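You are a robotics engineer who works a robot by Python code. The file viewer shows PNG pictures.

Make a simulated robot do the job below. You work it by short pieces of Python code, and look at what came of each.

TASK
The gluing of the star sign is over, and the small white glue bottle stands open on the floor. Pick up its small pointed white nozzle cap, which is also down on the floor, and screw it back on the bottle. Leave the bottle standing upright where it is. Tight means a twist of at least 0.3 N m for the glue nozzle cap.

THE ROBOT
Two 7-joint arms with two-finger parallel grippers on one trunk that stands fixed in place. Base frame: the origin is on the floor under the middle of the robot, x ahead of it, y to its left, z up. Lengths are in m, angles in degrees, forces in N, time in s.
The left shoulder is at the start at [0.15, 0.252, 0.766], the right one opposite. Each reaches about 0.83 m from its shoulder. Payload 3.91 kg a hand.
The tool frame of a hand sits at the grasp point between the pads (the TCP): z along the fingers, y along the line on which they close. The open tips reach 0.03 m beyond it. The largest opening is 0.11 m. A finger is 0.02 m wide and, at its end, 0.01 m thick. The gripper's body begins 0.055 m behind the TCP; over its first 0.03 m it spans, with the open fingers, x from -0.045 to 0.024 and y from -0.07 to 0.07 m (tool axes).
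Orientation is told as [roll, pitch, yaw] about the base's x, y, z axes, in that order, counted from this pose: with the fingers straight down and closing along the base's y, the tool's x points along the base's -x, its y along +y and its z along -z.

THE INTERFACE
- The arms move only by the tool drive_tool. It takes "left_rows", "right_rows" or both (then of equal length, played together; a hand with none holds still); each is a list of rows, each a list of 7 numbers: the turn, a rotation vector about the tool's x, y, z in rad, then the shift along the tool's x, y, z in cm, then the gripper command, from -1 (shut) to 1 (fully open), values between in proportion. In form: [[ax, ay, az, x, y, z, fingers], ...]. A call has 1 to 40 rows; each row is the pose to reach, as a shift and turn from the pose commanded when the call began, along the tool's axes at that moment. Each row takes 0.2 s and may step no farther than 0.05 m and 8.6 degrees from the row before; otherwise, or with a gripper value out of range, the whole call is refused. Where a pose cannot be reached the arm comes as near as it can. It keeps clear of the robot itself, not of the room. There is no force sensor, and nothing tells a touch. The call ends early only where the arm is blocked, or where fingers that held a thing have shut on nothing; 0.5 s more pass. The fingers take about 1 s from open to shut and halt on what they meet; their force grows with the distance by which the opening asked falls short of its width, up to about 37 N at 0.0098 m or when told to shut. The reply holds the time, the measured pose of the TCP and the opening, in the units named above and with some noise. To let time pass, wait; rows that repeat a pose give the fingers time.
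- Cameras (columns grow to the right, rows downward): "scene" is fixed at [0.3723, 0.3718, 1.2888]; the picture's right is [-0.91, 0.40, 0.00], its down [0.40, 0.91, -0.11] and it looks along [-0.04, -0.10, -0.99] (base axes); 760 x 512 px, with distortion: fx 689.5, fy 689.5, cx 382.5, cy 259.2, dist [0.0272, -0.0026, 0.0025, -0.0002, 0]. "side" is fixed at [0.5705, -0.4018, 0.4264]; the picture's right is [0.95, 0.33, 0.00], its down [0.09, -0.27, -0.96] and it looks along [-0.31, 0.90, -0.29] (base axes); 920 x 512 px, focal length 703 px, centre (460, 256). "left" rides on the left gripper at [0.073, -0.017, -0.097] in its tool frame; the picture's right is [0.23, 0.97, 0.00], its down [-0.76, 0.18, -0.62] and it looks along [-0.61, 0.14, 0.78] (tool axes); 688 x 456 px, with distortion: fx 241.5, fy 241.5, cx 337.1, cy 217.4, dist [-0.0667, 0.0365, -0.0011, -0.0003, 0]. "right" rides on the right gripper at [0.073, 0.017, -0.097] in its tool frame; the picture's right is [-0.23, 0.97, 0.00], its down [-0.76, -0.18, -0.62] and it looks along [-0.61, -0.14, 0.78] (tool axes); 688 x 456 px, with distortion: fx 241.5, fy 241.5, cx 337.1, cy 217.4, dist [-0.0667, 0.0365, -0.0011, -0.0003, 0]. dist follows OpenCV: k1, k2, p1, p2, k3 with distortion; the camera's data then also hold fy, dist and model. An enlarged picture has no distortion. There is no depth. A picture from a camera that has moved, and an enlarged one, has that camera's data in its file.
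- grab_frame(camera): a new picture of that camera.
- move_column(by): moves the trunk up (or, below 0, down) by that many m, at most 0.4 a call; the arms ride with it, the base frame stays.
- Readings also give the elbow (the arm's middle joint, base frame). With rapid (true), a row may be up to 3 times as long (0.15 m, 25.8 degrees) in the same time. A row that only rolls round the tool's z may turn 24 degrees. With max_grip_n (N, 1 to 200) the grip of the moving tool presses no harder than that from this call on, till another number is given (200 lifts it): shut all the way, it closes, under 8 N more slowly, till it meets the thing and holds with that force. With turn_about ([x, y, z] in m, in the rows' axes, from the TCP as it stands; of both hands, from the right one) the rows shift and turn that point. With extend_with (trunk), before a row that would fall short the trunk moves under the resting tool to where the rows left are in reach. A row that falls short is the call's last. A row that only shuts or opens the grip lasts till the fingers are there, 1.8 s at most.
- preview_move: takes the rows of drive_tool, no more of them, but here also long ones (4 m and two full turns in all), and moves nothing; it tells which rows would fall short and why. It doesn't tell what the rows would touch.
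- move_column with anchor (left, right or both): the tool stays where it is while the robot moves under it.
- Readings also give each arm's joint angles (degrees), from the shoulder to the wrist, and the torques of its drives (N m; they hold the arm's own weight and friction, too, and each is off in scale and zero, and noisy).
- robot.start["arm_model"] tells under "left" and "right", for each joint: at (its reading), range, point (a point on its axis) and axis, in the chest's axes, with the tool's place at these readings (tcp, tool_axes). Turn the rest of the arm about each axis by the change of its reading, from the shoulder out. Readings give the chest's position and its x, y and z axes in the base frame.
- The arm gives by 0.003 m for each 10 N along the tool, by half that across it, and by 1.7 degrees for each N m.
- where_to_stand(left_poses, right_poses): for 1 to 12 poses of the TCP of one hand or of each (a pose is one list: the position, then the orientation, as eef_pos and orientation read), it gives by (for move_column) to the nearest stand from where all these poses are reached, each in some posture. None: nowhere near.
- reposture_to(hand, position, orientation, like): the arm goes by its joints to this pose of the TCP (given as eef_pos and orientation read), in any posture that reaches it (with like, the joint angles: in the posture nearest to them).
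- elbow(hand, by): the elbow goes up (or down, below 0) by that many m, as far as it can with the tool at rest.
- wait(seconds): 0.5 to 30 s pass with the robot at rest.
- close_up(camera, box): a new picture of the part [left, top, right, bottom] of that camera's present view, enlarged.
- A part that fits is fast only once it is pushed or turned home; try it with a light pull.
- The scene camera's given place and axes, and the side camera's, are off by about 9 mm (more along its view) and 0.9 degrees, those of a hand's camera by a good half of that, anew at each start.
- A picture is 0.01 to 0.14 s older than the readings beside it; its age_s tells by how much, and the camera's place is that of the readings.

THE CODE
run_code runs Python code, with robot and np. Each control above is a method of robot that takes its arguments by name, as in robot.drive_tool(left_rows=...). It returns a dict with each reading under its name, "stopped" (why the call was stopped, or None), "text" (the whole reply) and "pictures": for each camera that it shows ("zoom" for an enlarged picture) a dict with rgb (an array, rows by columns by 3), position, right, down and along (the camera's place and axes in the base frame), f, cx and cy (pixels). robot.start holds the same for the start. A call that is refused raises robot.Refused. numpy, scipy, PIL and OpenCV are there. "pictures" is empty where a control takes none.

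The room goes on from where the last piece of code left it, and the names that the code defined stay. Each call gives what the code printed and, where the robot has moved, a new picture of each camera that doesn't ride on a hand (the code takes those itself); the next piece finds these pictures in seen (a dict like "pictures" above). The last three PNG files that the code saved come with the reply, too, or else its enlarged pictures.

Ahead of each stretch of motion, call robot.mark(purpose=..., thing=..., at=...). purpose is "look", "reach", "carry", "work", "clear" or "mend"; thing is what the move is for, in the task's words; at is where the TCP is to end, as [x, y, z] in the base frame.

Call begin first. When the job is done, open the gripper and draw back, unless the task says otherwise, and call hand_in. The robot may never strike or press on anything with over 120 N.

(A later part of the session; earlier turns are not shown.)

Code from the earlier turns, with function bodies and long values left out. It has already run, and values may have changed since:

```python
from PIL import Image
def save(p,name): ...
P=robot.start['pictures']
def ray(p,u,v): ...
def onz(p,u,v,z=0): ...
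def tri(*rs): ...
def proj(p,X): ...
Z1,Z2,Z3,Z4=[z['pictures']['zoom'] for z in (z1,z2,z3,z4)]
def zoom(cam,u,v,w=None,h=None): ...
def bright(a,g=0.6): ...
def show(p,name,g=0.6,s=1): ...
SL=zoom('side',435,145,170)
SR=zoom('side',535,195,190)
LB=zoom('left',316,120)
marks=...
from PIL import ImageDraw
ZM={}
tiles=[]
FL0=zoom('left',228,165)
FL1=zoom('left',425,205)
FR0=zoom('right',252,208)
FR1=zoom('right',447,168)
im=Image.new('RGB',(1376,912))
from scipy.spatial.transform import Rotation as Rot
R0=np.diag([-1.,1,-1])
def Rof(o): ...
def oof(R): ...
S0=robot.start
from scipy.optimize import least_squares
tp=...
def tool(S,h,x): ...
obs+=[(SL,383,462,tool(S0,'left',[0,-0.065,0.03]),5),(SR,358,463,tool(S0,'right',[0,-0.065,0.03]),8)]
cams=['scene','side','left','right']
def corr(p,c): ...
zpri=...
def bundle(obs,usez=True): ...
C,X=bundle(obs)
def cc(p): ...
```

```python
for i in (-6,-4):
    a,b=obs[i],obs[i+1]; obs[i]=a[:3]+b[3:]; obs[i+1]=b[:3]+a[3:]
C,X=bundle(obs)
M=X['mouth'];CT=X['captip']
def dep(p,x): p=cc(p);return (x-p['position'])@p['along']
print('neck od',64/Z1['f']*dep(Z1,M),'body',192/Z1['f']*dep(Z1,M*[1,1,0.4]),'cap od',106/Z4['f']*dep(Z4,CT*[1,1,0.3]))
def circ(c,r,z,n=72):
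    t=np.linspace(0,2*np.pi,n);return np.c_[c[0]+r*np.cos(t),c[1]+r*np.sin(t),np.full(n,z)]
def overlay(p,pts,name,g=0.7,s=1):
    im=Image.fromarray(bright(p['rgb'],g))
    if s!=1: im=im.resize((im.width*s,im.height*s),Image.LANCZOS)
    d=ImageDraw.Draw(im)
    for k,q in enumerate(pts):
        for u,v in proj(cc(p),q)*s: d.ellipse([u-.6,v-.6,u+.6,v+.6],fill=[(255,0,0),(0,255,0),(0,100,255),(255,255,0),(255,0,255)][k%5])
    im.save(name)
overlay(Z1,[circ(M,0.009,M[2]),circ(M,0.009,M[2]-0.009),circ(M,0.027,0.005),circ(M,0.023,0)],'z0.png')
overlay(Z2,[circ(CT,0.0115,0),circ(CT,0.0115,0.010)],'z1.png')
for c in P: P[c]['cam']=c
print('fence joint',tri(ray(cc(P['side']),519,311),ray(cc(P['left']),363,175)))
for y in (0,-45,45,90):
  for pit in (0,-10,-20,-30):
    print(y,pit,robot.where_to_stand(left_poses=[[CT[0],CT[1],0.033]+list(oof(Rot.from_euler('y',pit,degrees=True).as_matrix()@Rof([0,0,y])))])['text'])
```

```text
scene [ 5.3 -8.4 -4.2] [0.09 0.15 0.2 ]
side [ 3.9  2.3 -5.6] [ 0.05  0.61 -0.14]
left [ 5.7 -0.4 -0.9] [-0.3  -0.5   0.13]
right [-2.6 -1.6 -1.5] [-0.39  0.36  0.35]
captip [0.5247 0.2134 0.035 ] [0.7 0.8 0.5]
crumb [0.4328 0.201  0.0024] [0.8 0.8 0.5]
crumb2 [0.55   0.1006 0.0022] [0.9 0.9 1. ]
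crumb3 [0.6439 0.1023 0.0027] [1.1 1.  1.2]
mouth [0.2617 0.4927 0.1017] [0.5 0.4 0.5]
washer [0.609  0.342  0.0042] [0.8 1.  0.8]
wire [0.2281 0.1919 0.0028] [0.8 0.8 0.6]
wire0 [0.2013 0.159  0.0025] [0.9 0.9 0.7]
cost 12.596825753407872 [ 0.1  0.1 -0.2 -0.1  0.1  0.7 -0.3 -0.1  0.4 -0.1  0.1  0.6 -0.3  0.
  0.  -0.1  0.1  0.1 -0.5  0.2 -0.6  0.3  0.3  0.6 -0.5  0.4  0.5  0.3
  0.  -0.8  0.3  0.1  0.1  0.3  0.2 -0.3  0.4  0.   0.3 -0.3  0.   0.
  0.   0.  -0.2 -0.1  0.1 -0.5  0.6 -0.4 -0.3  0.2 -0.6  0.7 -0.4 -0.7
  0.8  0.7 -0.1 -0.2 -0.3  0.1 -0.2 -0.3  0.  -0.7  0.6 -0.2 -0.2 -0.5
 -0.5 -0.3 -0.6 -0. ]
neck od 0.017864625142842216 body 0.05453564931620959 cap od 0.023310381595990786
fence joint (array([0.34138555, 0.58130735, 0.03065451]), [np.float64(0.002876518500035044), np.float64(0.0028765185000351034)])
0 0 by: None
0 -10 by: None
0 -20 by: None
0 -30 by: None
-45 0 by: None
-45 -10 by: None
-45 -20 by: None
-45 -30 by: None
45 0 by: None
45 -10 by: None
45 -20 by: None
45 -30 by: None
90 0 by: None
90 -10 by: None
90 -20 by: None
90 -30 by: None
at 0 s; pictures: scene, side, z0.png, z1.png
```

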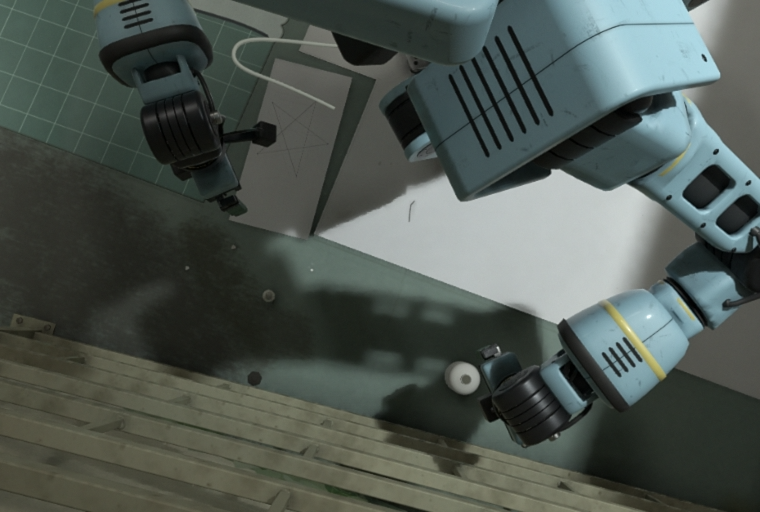

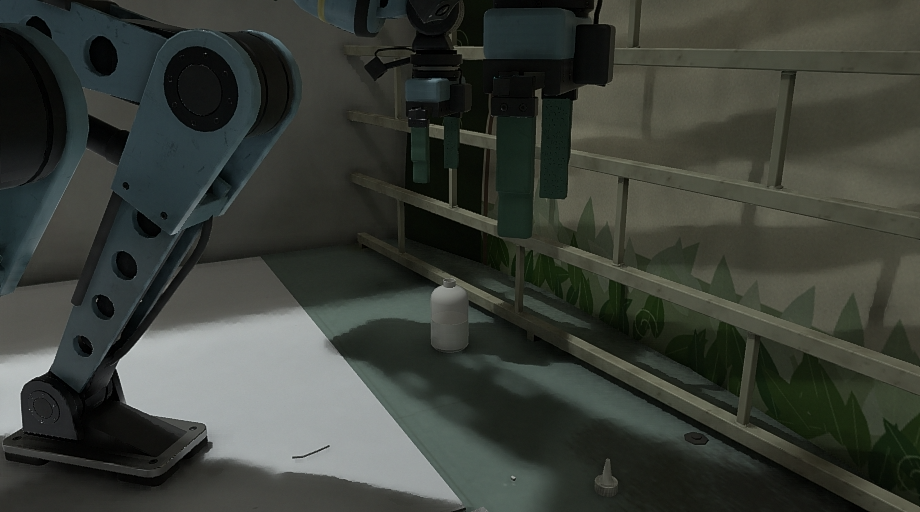

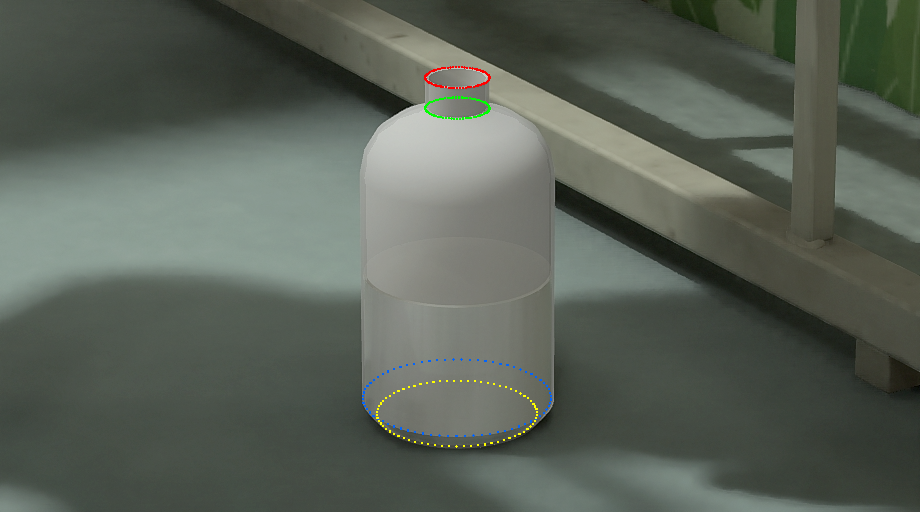

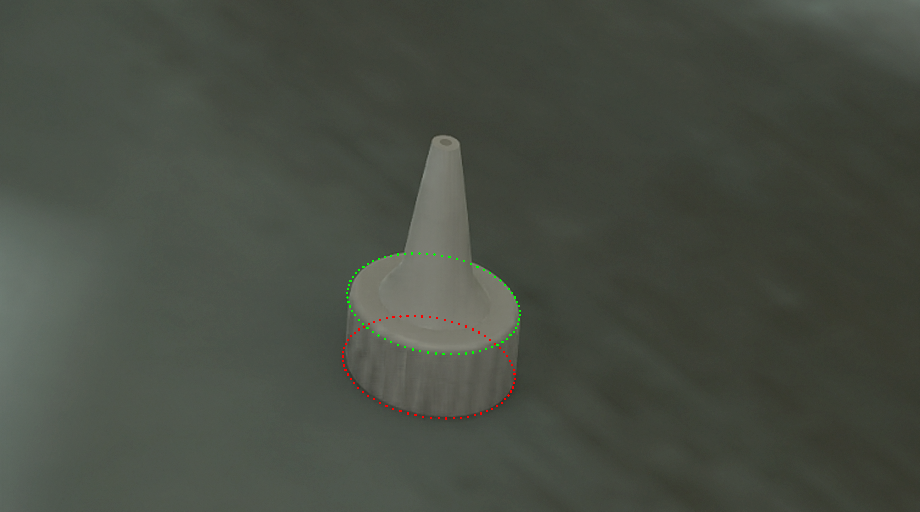

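```python
AM=S0['arm_model']
def fk(h,q,S=S0,pts=False):
    m=AM[h];R=np.eye(3);t=np.zeros(3);J=[]
    for i in range(7):
        a=np.array(m['axis'][i]);a/=np.linalg.norm(a);p=np.array(m['point'][i])
        J.append((R@p+t,R@a))
        Ri=Rot.from_rotvec(a*np.radians(q[i]-m['at'][i])).as_matrix()
        t=R@(p-Ri@p)+t;R=R@Ri
    Rc=np.array(S['chest axes']).T;pc=np.array(S['chest position'])
    T=pc+Rc@(R@np.array(m['tcp'])+t);RR=Rc@R@np.array(m['tool_axes']).T
    if pts: return T,RR,[(pc+Rc@p,Rc@a) for p,a in J]
    return T,RR
T,R,J=fk('left',S0['left_joint angles'],pts=True);print(T,oof(R));[print(np.round(p,3),np.round(a,2)) for p,a in J]
for e in (2,10,20,30,40,50,60):
    q=list(S0['left_joint angles']);q[3]=e;T,R,J=fk('left',q,pts=True);print(e,np.linalg.norm(J[5][0]-J[1][0]),np.linalg.norm(J[5][0]-T))
def row(T0,Ra,T1,Rb,g): return list(Rot.from_matrix(Ra.T@Rb).as_rotvec())+list(100*Ra.T@(np.array(T1)-T0))+[g]
TL=np.array(S0['left_eef_pos']);RL=Rof([0,0,0])
for pit in (0,-15,-30):
    Rb=Rot.from_euler('y',pit,degrees=True).as_matrix()@RL
    print(pit,Rb[:,2],robot.preview_move(left_rows=[row(TL,RL,[0.4,0.3,0.15],Rb,0),row(TL,RL,[CT[0],CT[1],0.033],Rb,0)])['text'])
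for z in (0.033,0.05,0.07,0.09,0.12,0.15):
    print(z,robot.where_to_stand(left_poses=[[CT[0],CT[1],z,0,0,0]])['text'],robot.where_to_stand(left_poses=[[CT[0]-0.012,CT[1],z,0,-25,0]])['text'])
print(robot.where_to_stand(left_poses=[[M[0],M[1],0.125,0,0,0]])['text'])
```

```text
[0.23665172 0.51332539 0.27984515] [0.03862595 0.00952713 0.00851429]
[0.15  0.183 0.766] [-0. -1.  0.]
[0.15  0.253 0.766] [ 0.65 -0.   -0.76]
[0.085 0.303 0.711] [ 0.66 -0.51  0.56]
[-0.046  0.434  0.565] [-0.01 -0.75 -0.66]
[0.038 0.472 0.52 ] [-0.95 -0.2   0.24]
[0.237 0.513 0.47 ] [ 0.2  -0.98 -0.  ]
[0.237 0.513 0.415] [ 0. -0.  1.]
2 0.6410048441735228 0.19002962234577792
10 0.6428521254176891 0.1900294513870334
20 0.6407641504399112 0.19002943550444673
30 0.6338071344119661 0.19002963476754509
40 0.6220342484091386 0.19003002207898587
50 0.6055355391166242 0.190030550375693
60 0.5844372883462441 0.1900311583163205
0 [ 0.  0. -1.] left hand would fall short: row 2 (row 2: the arm is stretched; short by 0.02 m and 0.0 degrees; no clear posture reaches the last pose from here; with extend_with the robot looks for a place from which the rows are in reach)
-15 [ 0.25881905  0.         -0.96592583] every row is in reach
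-30 [ 0.5        0.        -0.8660254] every row is in reach
0.033 by: None by: None
0.05 by: None by: None
0.07 by: None by: 0.0
0.09 by: None by: 0.0
0.12 by: 0.0 by: 0.0
0.15 by: 0.0 by: 0.0
by: 0.0
at 0 s; pictures: scene, side
```

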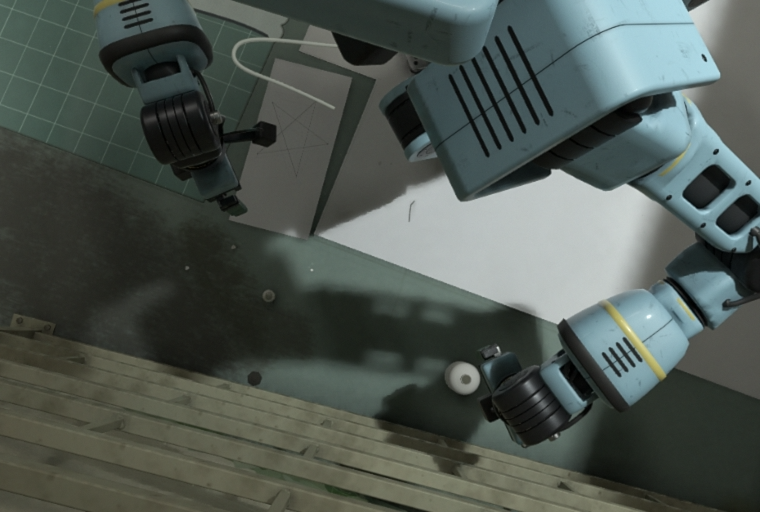

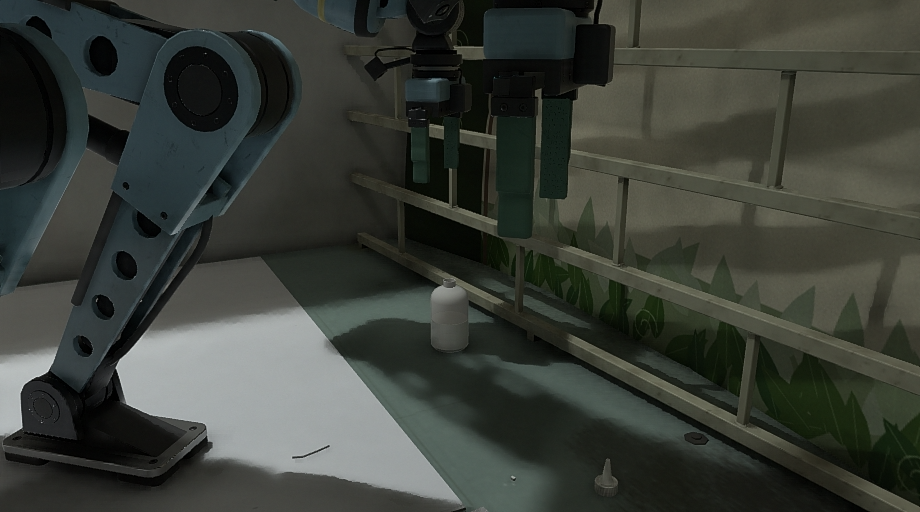

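```python
F1=zoom('side',520,270,260);F2=zoom('left',372,190,170);F3=zoom('side',420,70,200)
show(F1,'z0.png');show(F2,'z1.png');show(F3,'z2.png')
```

```text
at 0 s; pictures: z0.png, z1.png, z2.png
```

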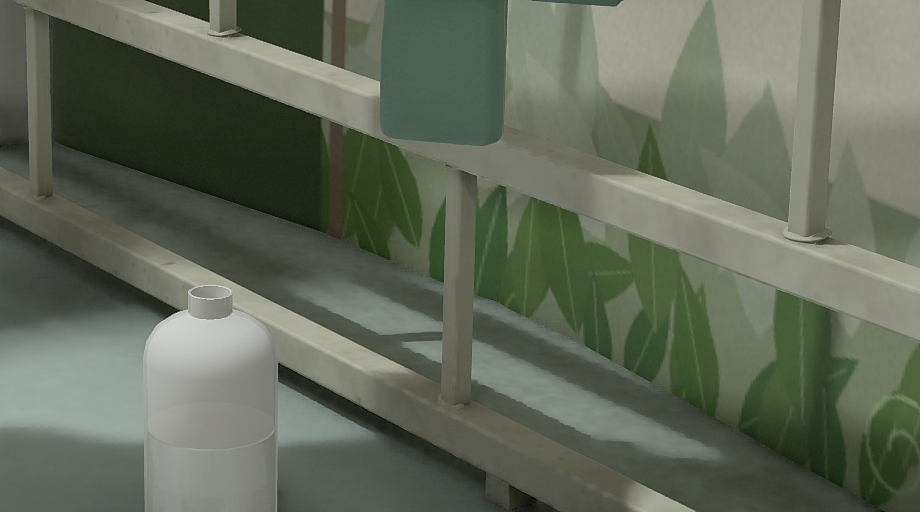

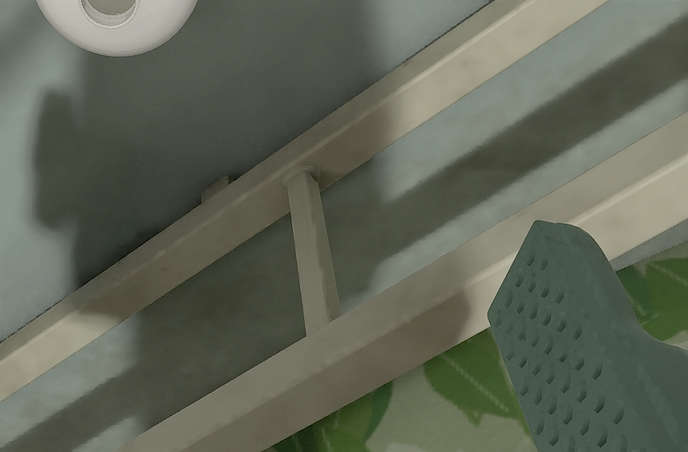

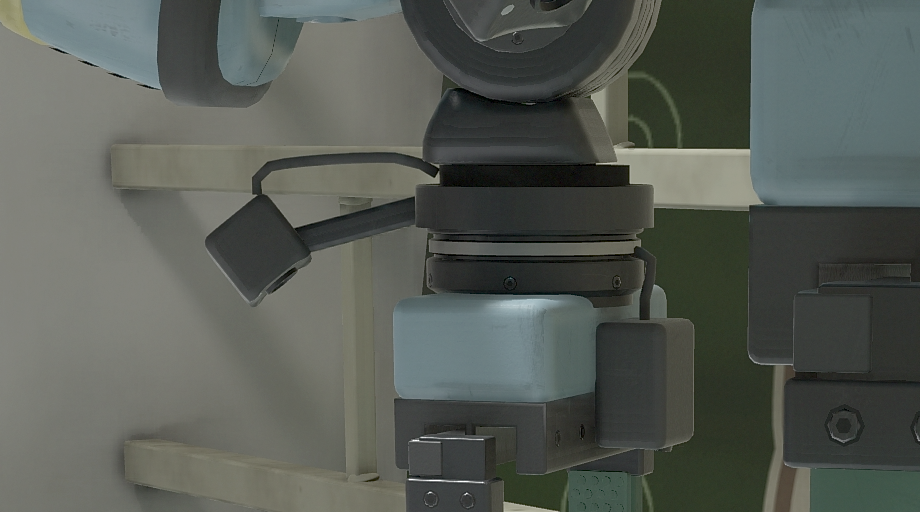

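```python
j,e=tri(ray(cc(F1),455,400),ray(cc(F2),303,180));print(j,e)
a=onz(cc(P['side']),744,423,j[2]);b=onz(cc(F1),42,195,j[2]);print(a,b)
dF=(a-b)/np.linalg.norm(a-b);nF=np.array([-dF[1],dF[0],0]);print('dir',dF,'n',nF,np.degrees(np.arctan2(nF[1],nF[0])),'dist bottle',(j-M)@nF,'cap',(j-CT)@nF)
def onplane(p,u,v,x,n):
    o,d=ray(cc(p),u,v);return o+d*((x-o)@n)/(d@n)
for u,v in [(455,400),(462,168),(806,236),(224,32)]: print(onplane(F1,u,v,j,nF))
for u,v in [(625,178),(775,186),(788,72),(636,48)]: print(onplane(P['side'],u,v,j,nF))
# rail widths
for u,v in [(400,105),(420,125)]: print('rail top edge',(onz(cc(F2),u,v,j[2])-j)@nF)
# camera housing
ncam=np.array([-0.227,0.974,0])
for u,v in [(206,240),(258,194),(254,305),(266,163)]:
    for off in(-0.013,0.013):
        q=onplane(F3,u,v,TL+off*ncam,ncam)-TL;print((u,v),off,np.round(q,4),np.hypot(q[0],q[1]))
```

```text
[0.3429984  0.58049419 0.03292382] [np.float64(0.0004973680358157932), np.float64(0.0004973680358157531)]
[0.65550199 0.33566115 0.03292382] [0.05212858 0.80938559 0.03292382]
dir [ 0.78654289 -0.61753565  0.        ] n [0.61753565 0.78654289 0.        ] 51.86360286727505 dist bottle 0.11928900503993797 cap 0.17653194169250236
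[0.34352826 0.58007819 0.03341302]
[0.34334197 0.58022445 0.13801503]
[0.49810996 0.458712   0.16036808]
[0.19774564 0.69453598 0.16096776]
[0.49917221 0.457878   0.27051328]
[0.65409016 0.33624782 0.29366705]
[0.65200821 0.33788241 0.40170092]
[0.50080383 0.45659697 0.42172298]
rail top edge -0.003809509597513368
rail top edge 0.008322968624904776
(206, 240) -0.013 [-0.0908 -0.0345  0.1161] 0.0971209605503676
(206, 240) 0.013 [-0.1025 -0.0105  0.1153] 0.10299445290432294
(258, 194) -0.013 [-0.0754 -0.0309  0.1291] 0.08145649796648065
(258, 194) 0.013 [-0.0866 -0.0068  0.1287] 0.08688438386013564
(254, 305) -0.013 [-0.0774 -0.0314  0.0977] 0.08355263801042301
(254, 305) 0.013 [-0.0887 -0.0073  0.0964] 0.08904072312350525
(266, 163) -0.013 [-0.0728 -0.0303  0.1378] 0.07887784717786746
(266, 163) 0.013 [-0.084  -0.0062  0.1376] 0.08423136569096702
at 0 s; pictures: none, as the robot has not moved
```

```python
robot.mark(purpose='reach',thing='glue nozzle cap',at=[0.237,0.5116,0.2443])
S=robot.move_column(by=-0.035);print(S['text'])
TL=np.array(S['left_eef_pos']);RL=Rof(S['left_orientation'])
for y in (0,30,60,90,-30):
    Rb=Rof([0,0,y])
    print(y,robot.preview_move(left_rows=[row(TL,RL,[0.45,0.28,0.13],Rb,0),row(TL,RL,[CT[0],CT[1],0.08],Rb,0),row(TL,RL,[CT[0],CT[1],0.032],Rb,0)])['text'])
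```

```text
time: 1.1
left_eef_pos: [0.2364, 0.5123, 0.245]
left_orientation: [0.0, 0.0, -0.1]
left_finger_gap: 0.1097
left_joint angles: [-8.2, 40.6, 23.2, 111.2, 46.8, -65.3, -2.7]
left_joint torques: [-3.13, 5.87, 6.02, 2.83, 0.07, -0.01, -0.08]
left_elbow: [-0.0316, 0.4771, 0.5808]
right_eef_pos: [0.4765, 0.0584, 0.3084]
right_orientation: [0.0, -0.1, 0.0]
right_finger_gap: 0.1099
right_joint angles: [106.9, 2.8, -98.1, 85.9, -120.5, 79.6, -91.8]
right_joint torques: [17.77, -5.27, 7.48, 2.58, 0.16, 0.03, -0.07]
right_elbow: [0.4394, -0.2407, 0.5663]
trunk travel left (down, up): [0.0, 0.514]
chest position: [0.1414, -0.0001, 0.7574]
chest axes: [[0.6746, 0.0, -0.7382], [0.0, 1.0, 0.0], [0.7382, 0.0, 0.6746]]
0 every row is in reach
30 every row is in reach
60 every row is in reach
90 every row is in reach
-30 every row is in reach
at 1 s; pictures: scene, side
```

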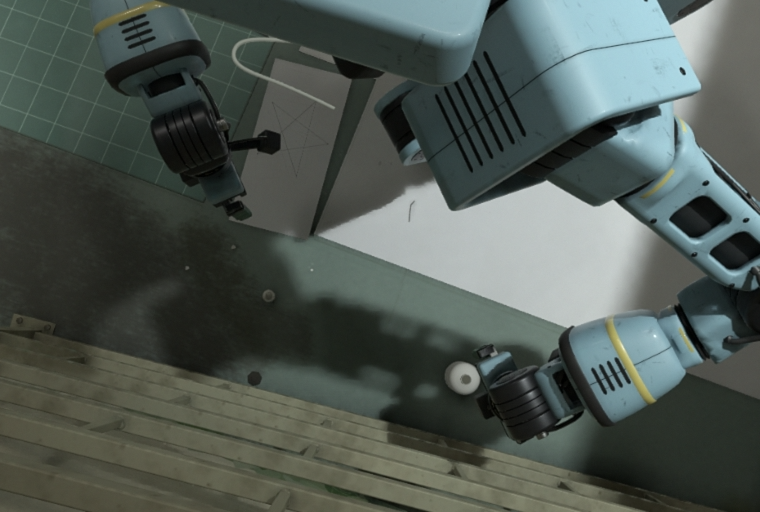

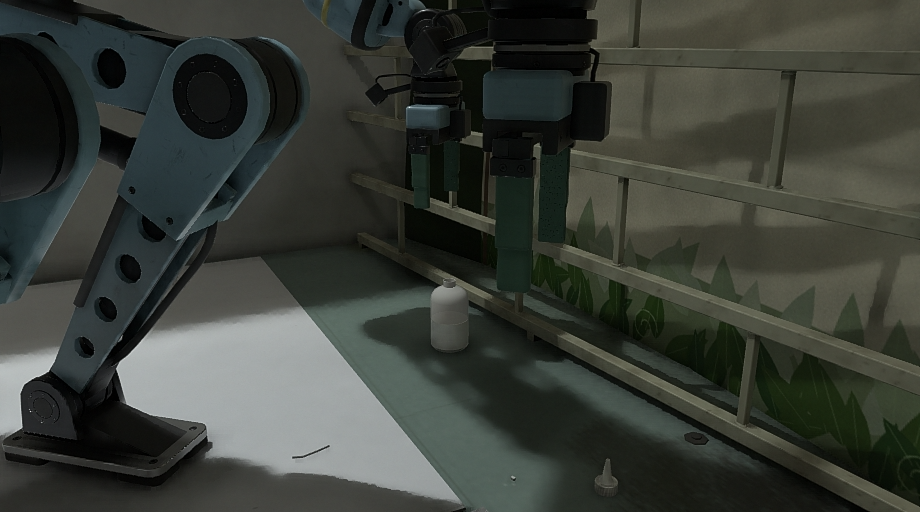

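```python
import time
def zat(cam,x,w=None):
    g=robot.grab_frame(camera=cam)['pictures'][cam];g['cam']=cam
    u,v=proj(cc(g),x)[0];return zoom(cam,u,v,w)
LB2=zat('left',M)
cmd={'T':np.array(S['left_eef_pos']),'R':Rof(S['left_orientation'])}
def gcmd(w): return 2*w/0.11-1
def rows_of(poses): return [row(cmd['T'],cmd['R'],T,R,g) for T,R,g in poses]
def brief(S):
    print('stopped',S['stopped']);[print(k,S[k]) for k in S if k.startswith('left') or k in('time','chest position','trunk travel left (down, up)')]
log=[]
def go(poses,**kw):
    global S
    S=robot.drive_tool(left_rows=[[float(x) for x in r] for r in rows_of(poses)],**kw)
    cmd['T'],cmd['R']=np.array(poses[-1][0]),poses[-1][1]
    brief(S);log.append({k:v for k,v in S.items() if k!='pictures'})
    print('err mm',np.round(1000*(np.array(S['left_eef_pos'])-cmd['T']),1))
    return S
def ease(n):
    t=np.arange(1,n+1)/n;return 0.35*t+0.65*(3*t*t-2*t**3)
def bez(Ps,s):
    Ps=[np.array(p,float) for p in Ps]
    while len(Ps)>1: Ps=[(1-s)*a+s*b for a,b in zip(Ps,Ps[1:])]
    return Ps[0]
H=np.array([CT[0],CT[1],0.072])
poses=[(bez([cmd['T'],[0.33,0.40,0.22],[0.50,0.235,0.14],H],s),Rof([0,0,40*s]),gcmd(0.11-0.06*s)) for s in ease(16)]
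pv=robot.preview_move(left_rows=rows_of(poses))['text'];print(pv)
if 'every row' in pv:
    robot.mark(purpose='reach',thing='glue nozzle cap',at=[float(x) for x in H])
    go(poses)
    A1=zat('left',CT*[1,1,0.8],150);A2=zat('side',CT*[1,1,1.2],170)
    def tips(S,h='left'):
        g=S[h+'_finger_gap']/2;return np.array([tool(S,h,[x,sy*g,0.03]) for sy in(-1,1) for x in np.linspace(-.01,.01,9)])
    ov=[circ(CT,0.0115,0),circ(CT,0.0115,0.0105),circ(CT,0.0018,CT[2],16),tips(S)]
    overlay(A1,ov,'z0.png');overlay(A2,ov,'z1.png');overlay(LB2,[circ(M,0.009,M[2])],'z2.png')
```

```text
every row is in reach
stopped None
time 4.7
left_eef_pos [0.5254, 0.212, 0.0714]
left_orientation [-0.2, 0.0, 39.9]
left_finger_gap 0.0502
left_joint angles [62.4, 1.0, -11.8, 48.4, 4.6, -62.6, 49.1]
left_joint torques [10.22, 0.65, 0.25, 4.69, -0.09, -0.01, -0.05]
left_elbow [0.2664, 0.2542, 0.4289]
left joints allow a turn about the tool's z of [250.0, -140.0]
trunk travel left (down, up) [0.0, 0.514]
chest position [0.1414, -0.0001, 0.7574]
err mm [ 0.7 -1.4 -0.6]
at 5 s; pictures: scene, side, z0.png, z1.png, z2.png
```

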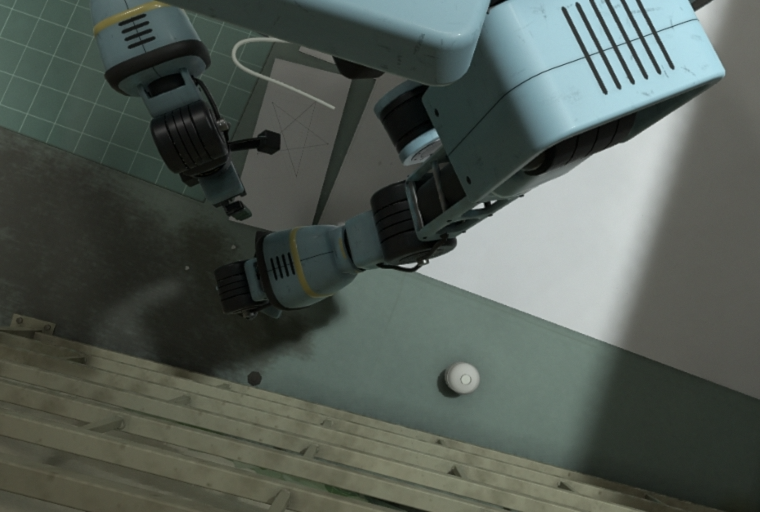

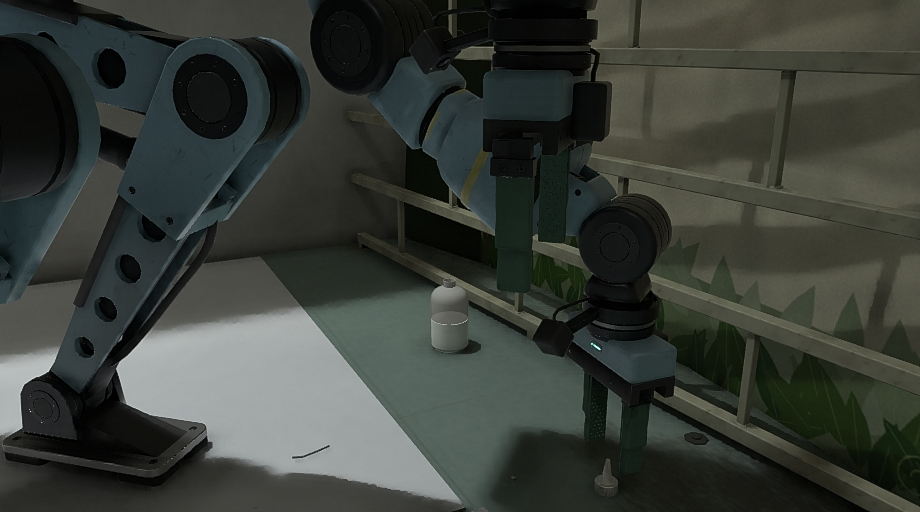

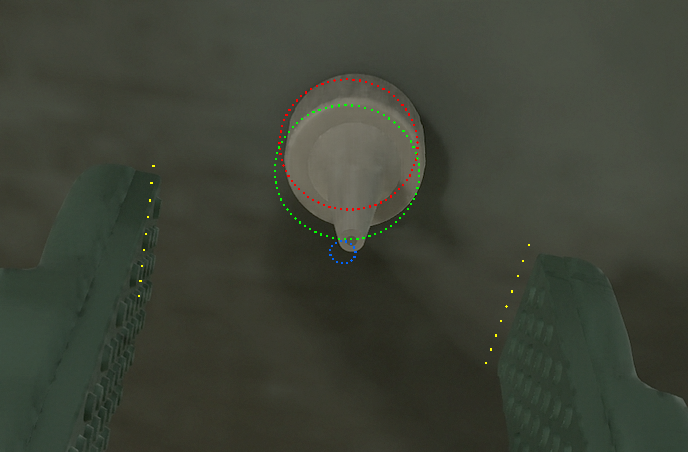

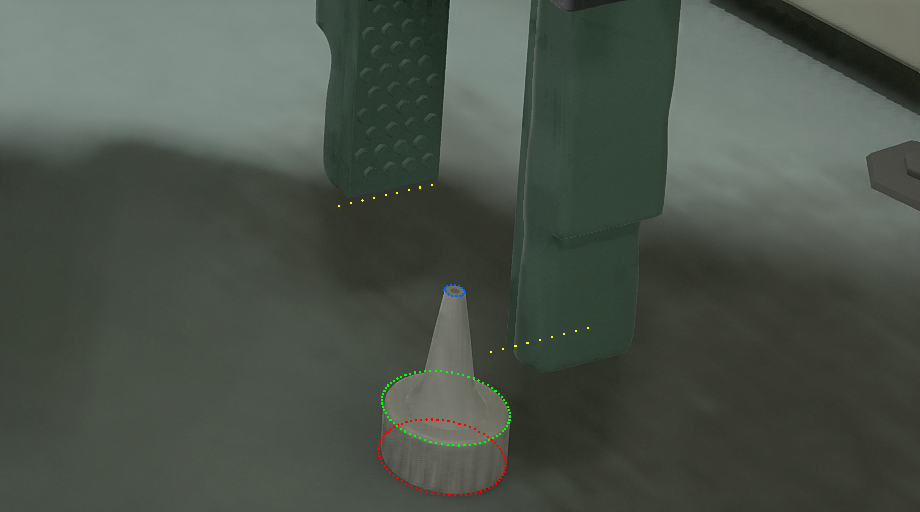

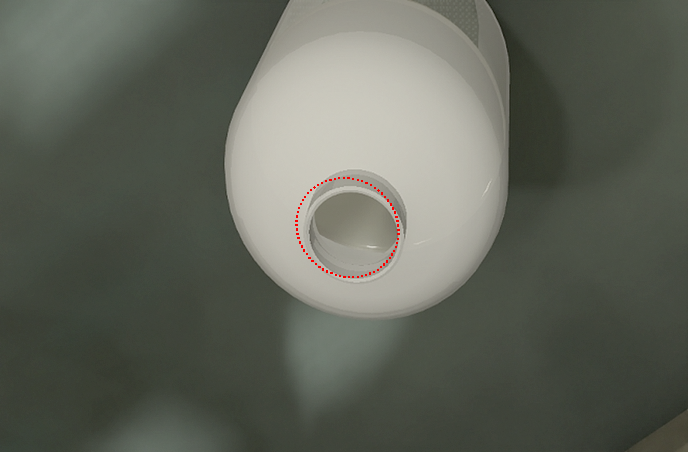

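```python
def crop(p,box,s=4,g=0.6,grid=10):
    x0,y0,x1,y1=box
    a=p['rgb'][y0:y1,x0:x1].astype(float);lo,hi=np.percentile(a,0.5),np.percentile(a,99.5)
    a=np.clip((a-lo)/(hi-lo),0,1)**0.8*255
    im=Image.fromarray(a.astype(np.uint8)).resize(((x1-x0)*s,(y1-y0)*s),Image.BICUBIC);return im
A3=zat('left',tool(S,'left',[0,0,0.035]),116)
crop(A3,(0,0,688,452),2).save('z0.png');crop(A2,(300,120,660,512),3).save('z1.png')
B1=zat('side',M*[1,1,0.55]);B2=zat('scene',M);show(B1,'z2.png',0.9)
g=robot.grab_frame(camera='left');print(g['text'],g['pictures']['left']['position'],A1['position'],A3['position'],tool(S,'left',[0.073,-0.017,-0.097]))
print(LB['position'],tool(S0,'left',[0.073,-0.017,-0.097]),LB2['position'])
SA=dict(S)
```

```text
taken [0.4799 0.1528 0.1687] [0.4799 0.1528 0.1687] [0.4799 0.1528 0.1687] [0.48008433 0.15239221 0.16845875]
[0.1635 0.4937 0.3771] [0.16397044 0.49472743 0.3763    ] [0.1643 0.495  0.3421]
at 5 s; pictures: z0.png, z1.png, z2.png
```

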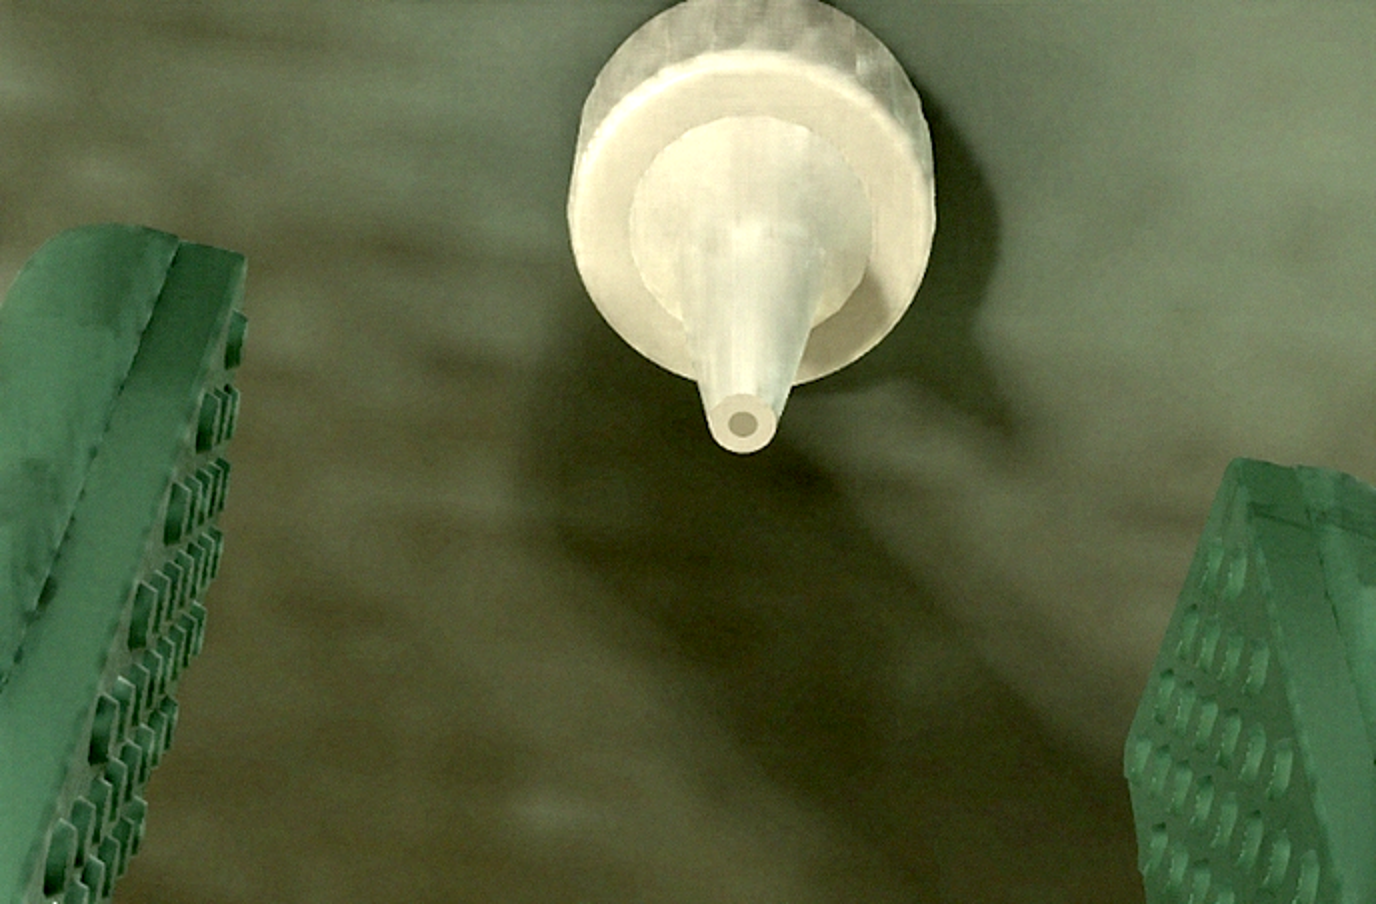

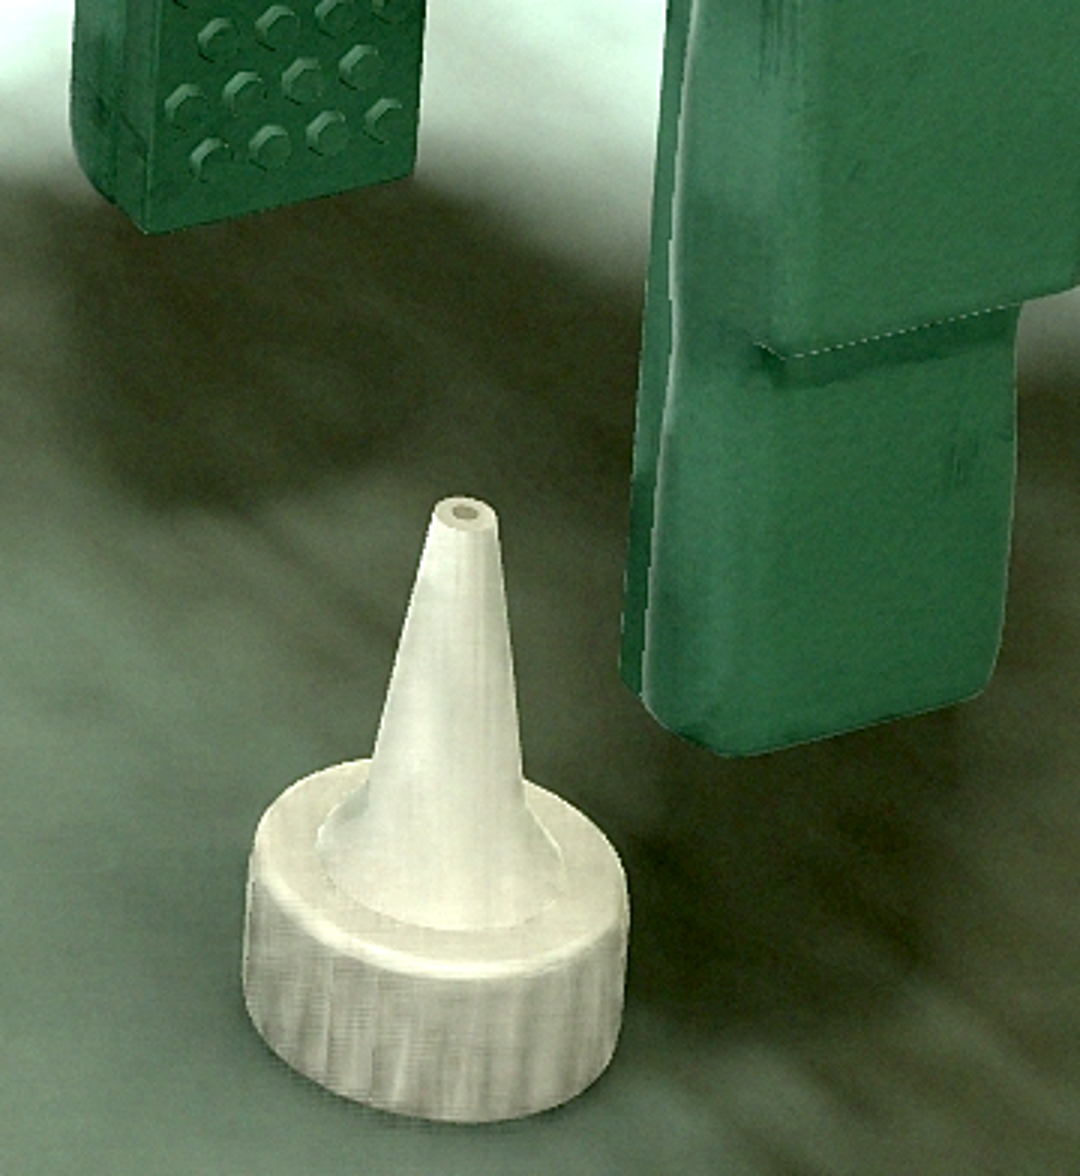

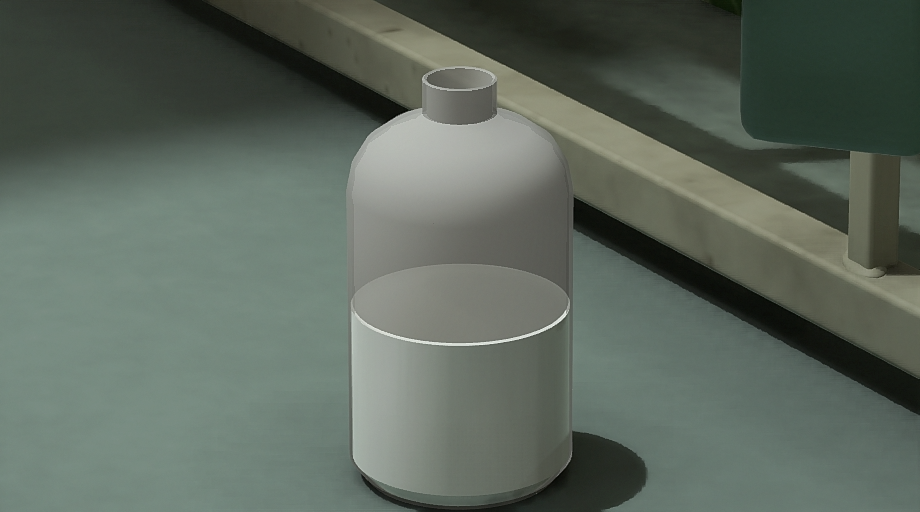

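```python
# bundle with a small unknown pose error for each snapshot of a hand
snap={'L0':(S0,'left'),'R0':(S0,'right'),'L1':({'left_eef_pos':[0.2364,0.5123,0.245],'left_orientation':[0,0,-0.1],'left_finger_gap':0.1097},'left'),'LA':(SA,'left')}
Acam={h:Rof(S0[h+'_orientation']).T@np.c_[P[h]['right'],P[h]['down'],P[h]['along']] for h in('left','right')}
for h in Acam:
    U,_,V=np.linalg.svd(Acam[h]);Acam[h]=U@V
Ocam={'left':np.array([0.073,-0.017,-0.097]),'right':np.array([0.073,0.017,-0.097])}
def handcam(p,T,R):
    q=dict(p);q['position']=T+R@Ocam[p['cam']];q['right'],q['down'],q['along']=(R@Acam[p['cam']]).T;return q
O=[]
for p,u,v,n,s in obs:
    if isinstance(n,str): O.append((p,{'left':'L0','right':'R0'}.get(p['cam']),u,v,n,s))
for p,k,sy,a,b in [(FL0,'L0',-1,(416,143),(420,320)),(FL1,'L0',1,(315,124),(240,268)),(FR0,'R0',-1,(358,130),(432,270)),(FR1,'R0',1,(270,139),(266,315)),(SL,'L0',1,(509,382),(577,385)),(SR,'R0',1,(481,270),(604,278))]:
    O.append((p,k,*a,(1,sy),2.5));O.append((p,k,*b,(-1,sy),2.5))
O+=[(A3,'LA',742.5/2,424/2,'captip',1),(A2,'LA',300+465/3,120+513/3,'captip',1),(LB2,'L1',355,234.5,'mouth',1),
(A3,'LA',247/2,254/2,(1,-1),2),(A3,'LA',1232/2,455/2,(1,1),2),(A3,'LA',1122/2,755/2,(-1,1),2),
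(A2,'LA',300+147/3,120+235/3,(1,1),1.5),(A2,'LA',300+416/3,120+179/3,(-1,1),1.5),(A2,'LA',300+620/3,120+676/3,(1,-1),2)]
def bundle2(O):
    names=sorted({o[4] for o in O if isinstance(o[4],str)});ks=list(snap)
    def unpack(x):
        Cc=dict(zip(cams,x[:24].reshape(4,6)));pad=x[24:27];D=x[27:27+6*len(ks)].reshape(-1,6)
        PS={}
        for k,d in zip(ks,D):
            s,h=snap[k];PS[k]=(np.array(s[h+'_eef_pos'])+d[:3],Rot.from_rotvec(d[3:]).as_matrix()@Rof(s[h+'_orientation']),s[h+'_finger_gap'])
        return Cc,pad,D,PS,dict(zip(names,x[27+6*len(ks):].reshape(-1,3)))
    def res(x):
        Cc,pad,D,PS,Xx=unpack(x);r=[]
        for p,k,u,v,n,s in O:
            if p['cam'] in Ocam: p=handcam(p,*PS[k][:2])
            if isinstance(n,str): w=PS[k][0]+PS[k][1]@Xx[n] if n.startswith('t_') else Xx[n]
            else: T,R,g=PS[k];w=T+R@np.array([n[0]*(0.0095+pad[0]),n[1]*(g/2+0.0005+pad[1]),0.03+pad[2]])
            r+=list((proj(corr(p,Cc[p['cam']]),w)[0]-[u,v])/s)
        for i,c in enumerate(cams): r+=list(Cc[c]/((1 if i<2 else .55)*np.array([.007,.007,.012,.012,.012,.012])))
        r+=list(pad/[.001,.001,.0003]);r+=list((D/([.0006]*3+[.0012]*3)).ravel())
        for n,(z,s) in zpri.items(): r.append((Xx[n][2]-z)/s)
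        return np.array(r)
    x0=np.r_[np.ravel([C[c] for c in cams]),np.zeros(3+6*len(ks)),np.ravel([X.get(n,np.zeros(3)) for n in names])]
    s=least_squares(res,x0,x_scale=0.001);Cc,pad,D,PS,Xx=unpack(s.x)
    for c in cams: print(c,np.round(Cc[c][:3]*1000,1),np.round(np.degrees(Cc[c][3:]),2))
    for k,d in zip(ks,D): print(k,np.round(d[:3]*1000,1),np.round(np.degrees(d[3:]),2),np.round(PS[k][0],4))
    print('pad',np.round(pad*1000,2));print({n:np.round(v,4).tolist() for n,v in Xx.items()});print('cost',s.cost,np.round(s.fun[:2*len(O)],1))
    return Cc,Xx,PS,pad
C,X,PS,pad=bundle2(O);M=X['mouth'];CT=X['captip']
T,R,g=PS['LA'];print('cap rel',np.round(1000*(CT-T),1),'tool',np.round(1000*R.T@(CT-T),1))
ov=[circ(CT,0.0115,0),circ(CT,0.0115,0.0100)]
overlay(handcam(A1,T,R),ov,'z0.png',s=2);overlay(A2,ov,'z1.png')
```

```text
scene [ 5.4 -6.9 -6. ] [0.21 0.2  0.37]
side [ 2.8  2.1 -6.6] [0.03 0.65 0.14]
left [ 5.2 -0.2 -2.8] [-0.21 -0.63  0.22]
right [-3.7 -2.4 -2.4] [-0.32  0.05  0.28]
L0 [-0.2  0.2 -0.1] [-0.02 -0.01 -0.  ] [0.2368 0.5118 0.2792]
R0 [-0.4 -0.4 -0.3] [-0.   -0.01  0.  ] [0.4763 0.0589 0.3428]
L1 [ 0.2 -0.3  0.1] [-0.01 -0.01 -0.  ] [0.2366 0.512  0.2451]
LA [ 0.5  0.6 -0.2] [-0.01 -0.    0.01] [0.5259 0.2126 0.0712]
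pad [0.33 0.04 0.12]
{'captip': [0.5236, 0.2118, 0.0344], 'crumb': [0.4315, 0.1996, 0.0022], 'crumb2': [0.5485, 0.0989, 0.0022], 'crumb3': [0.6424, 0.1003, 0.0027], 'mouth': [0.261, 0.4926, 0.1014], 'washer': [0.6081, 0.3403, 0.003], 'wire': [0.2263, 0.1913, 0.0031], 'wire0': [0.1994, 0.1585, 0.0029]}
cost 17.00124003188178 [-0.2 -0.  -0.1 -0.2  0.1  0.4 -0.2 -0.2  0.3  0.1 -0.   0.5 -0.3 -0.
  0.1 -0.1  0.1  0.2 -0.  -0.2 -0.3  0.1  0.5  0.6 -0.5  0.5  0.3  0.4
  0.1 -0.6  0.3  0.3  0.   0.4 -0.2 -0.2  0.4  0.1  0.4 -0.1  0.1  0.
  0.2  0.2 -0.4 -0.1 -0.4  0.9  0.4 -0.6 -0.7  0.8 -0.2  0.3 -0.3 -0.2
  0.4  0.  -0.1  0.6  0.  -0.7  0.  -0.6  0.  -0.2  0.3 -0.3  0.3 -0.2
  0.2  0.1 -0.2 -0.2 -0.2  0.1  0.  -0.8  0.3 -0.3  0.1 -0.2 -0.2  0.3
  0.4 -1.1 -1.   0.7]
cap rel [ -2.3  -0.7 -36.8] tool [ 2.2  1.1 36.8]
at 5 s; pictures: z0.png, z1.png
```

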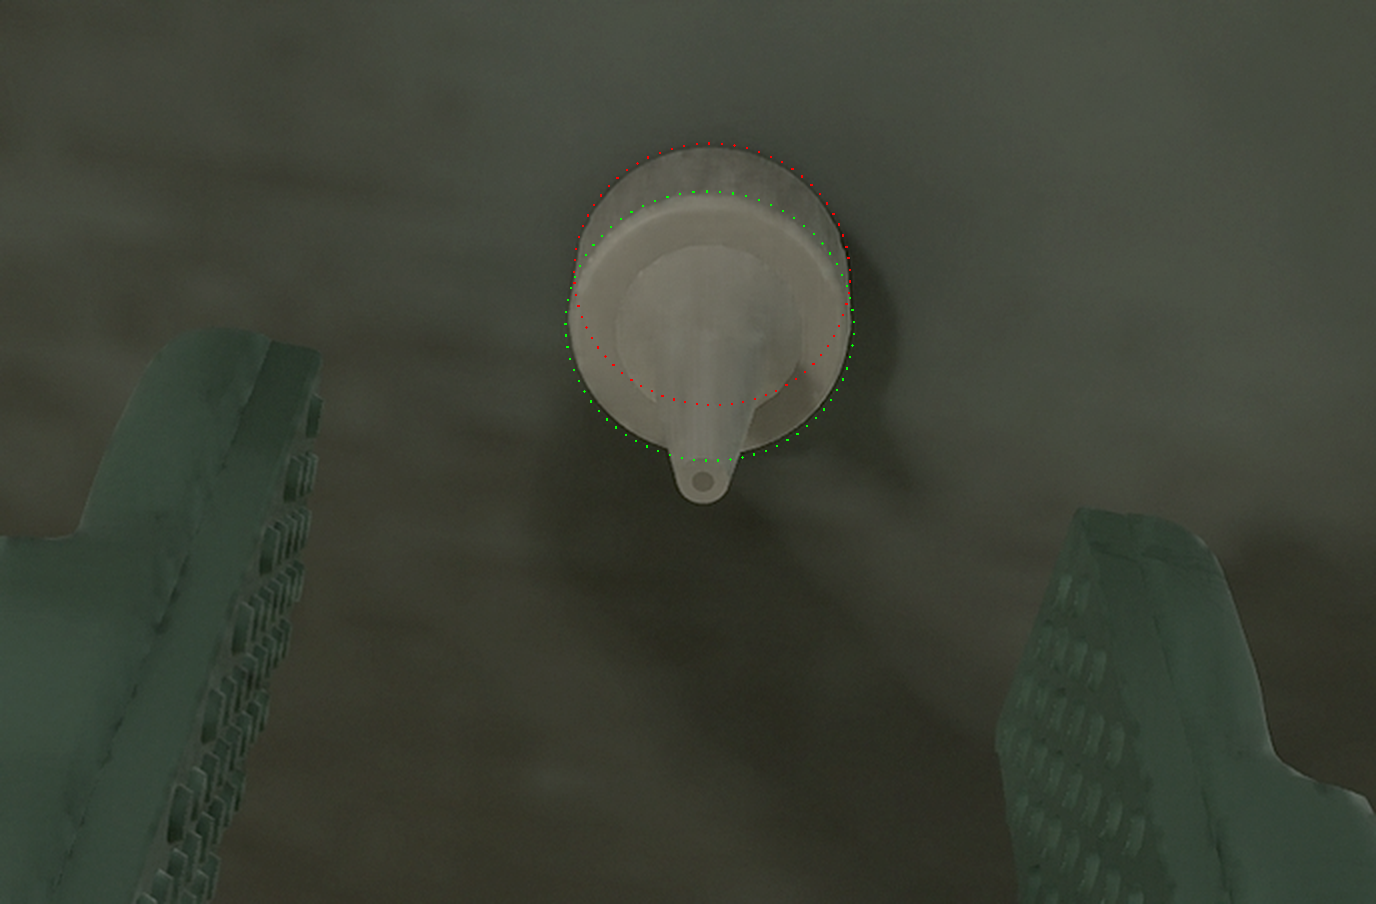

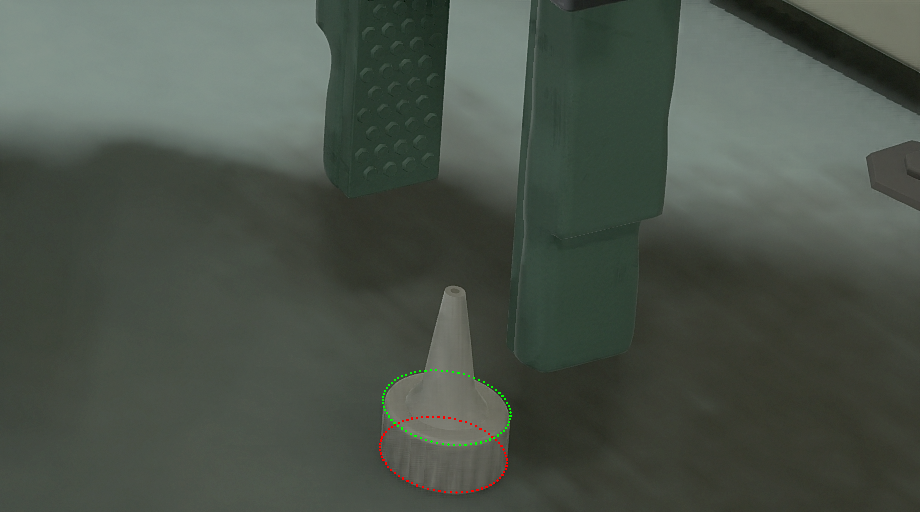

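```python
G=cmd['T']+np.array([CT[0]-T[0],CT[1]-T[1],0.0318-T[2]])
T0=cmd['T'].copy()
poses=[(T0+(G-T0)*s,cmd['R'],gcmd(0.05-0.014*s)) for s in ease(5)]
pv=robot.preview_move(left_rows=rows_of(poses))['text'];print(pv)
if 'every row' in pv:
    robot.mark(purpose='reach',thing='glue nozzle cap',at=[float(x) for x in G])
    go(poses);SB=dict(S)
    A4=zat('left',CT*[1,1,0.4],116);A5=zat('side',CT*[1,1,0.6])
    crop(A4,(0,0,688,452),2).save('z0.png');crop(A5,(280,152,640,512),3).save('z1.png')
```

```text
every row is in reach
stopped None
time 6.3
left_eef_pos [0.5244, 0.2127, 0.0317]
left_orientation [0.1, 0.1, 40.0]
left_finger_gap 0.0353
left_joint angles [72.4, -1.4, -11.5, 22.1, 4.9, -46.9, 47.7]
left_joint torques [11.9, 0.48, 0.45, 3.52, 0.08, -0.02, -0.1]
left_elbow [0.3194, 0.2371, 0.4512]
left joints allow a turn about the tool's z of [230.0, -130.0]
trunk travel left (down, up) [0.0, 0.514]
chest position [0.1414, -0.0001, 0.7574]
err mm [ 2.   0.  -0.9]
at 6 s; pictures: scene, side, z0.png, z1.png
```

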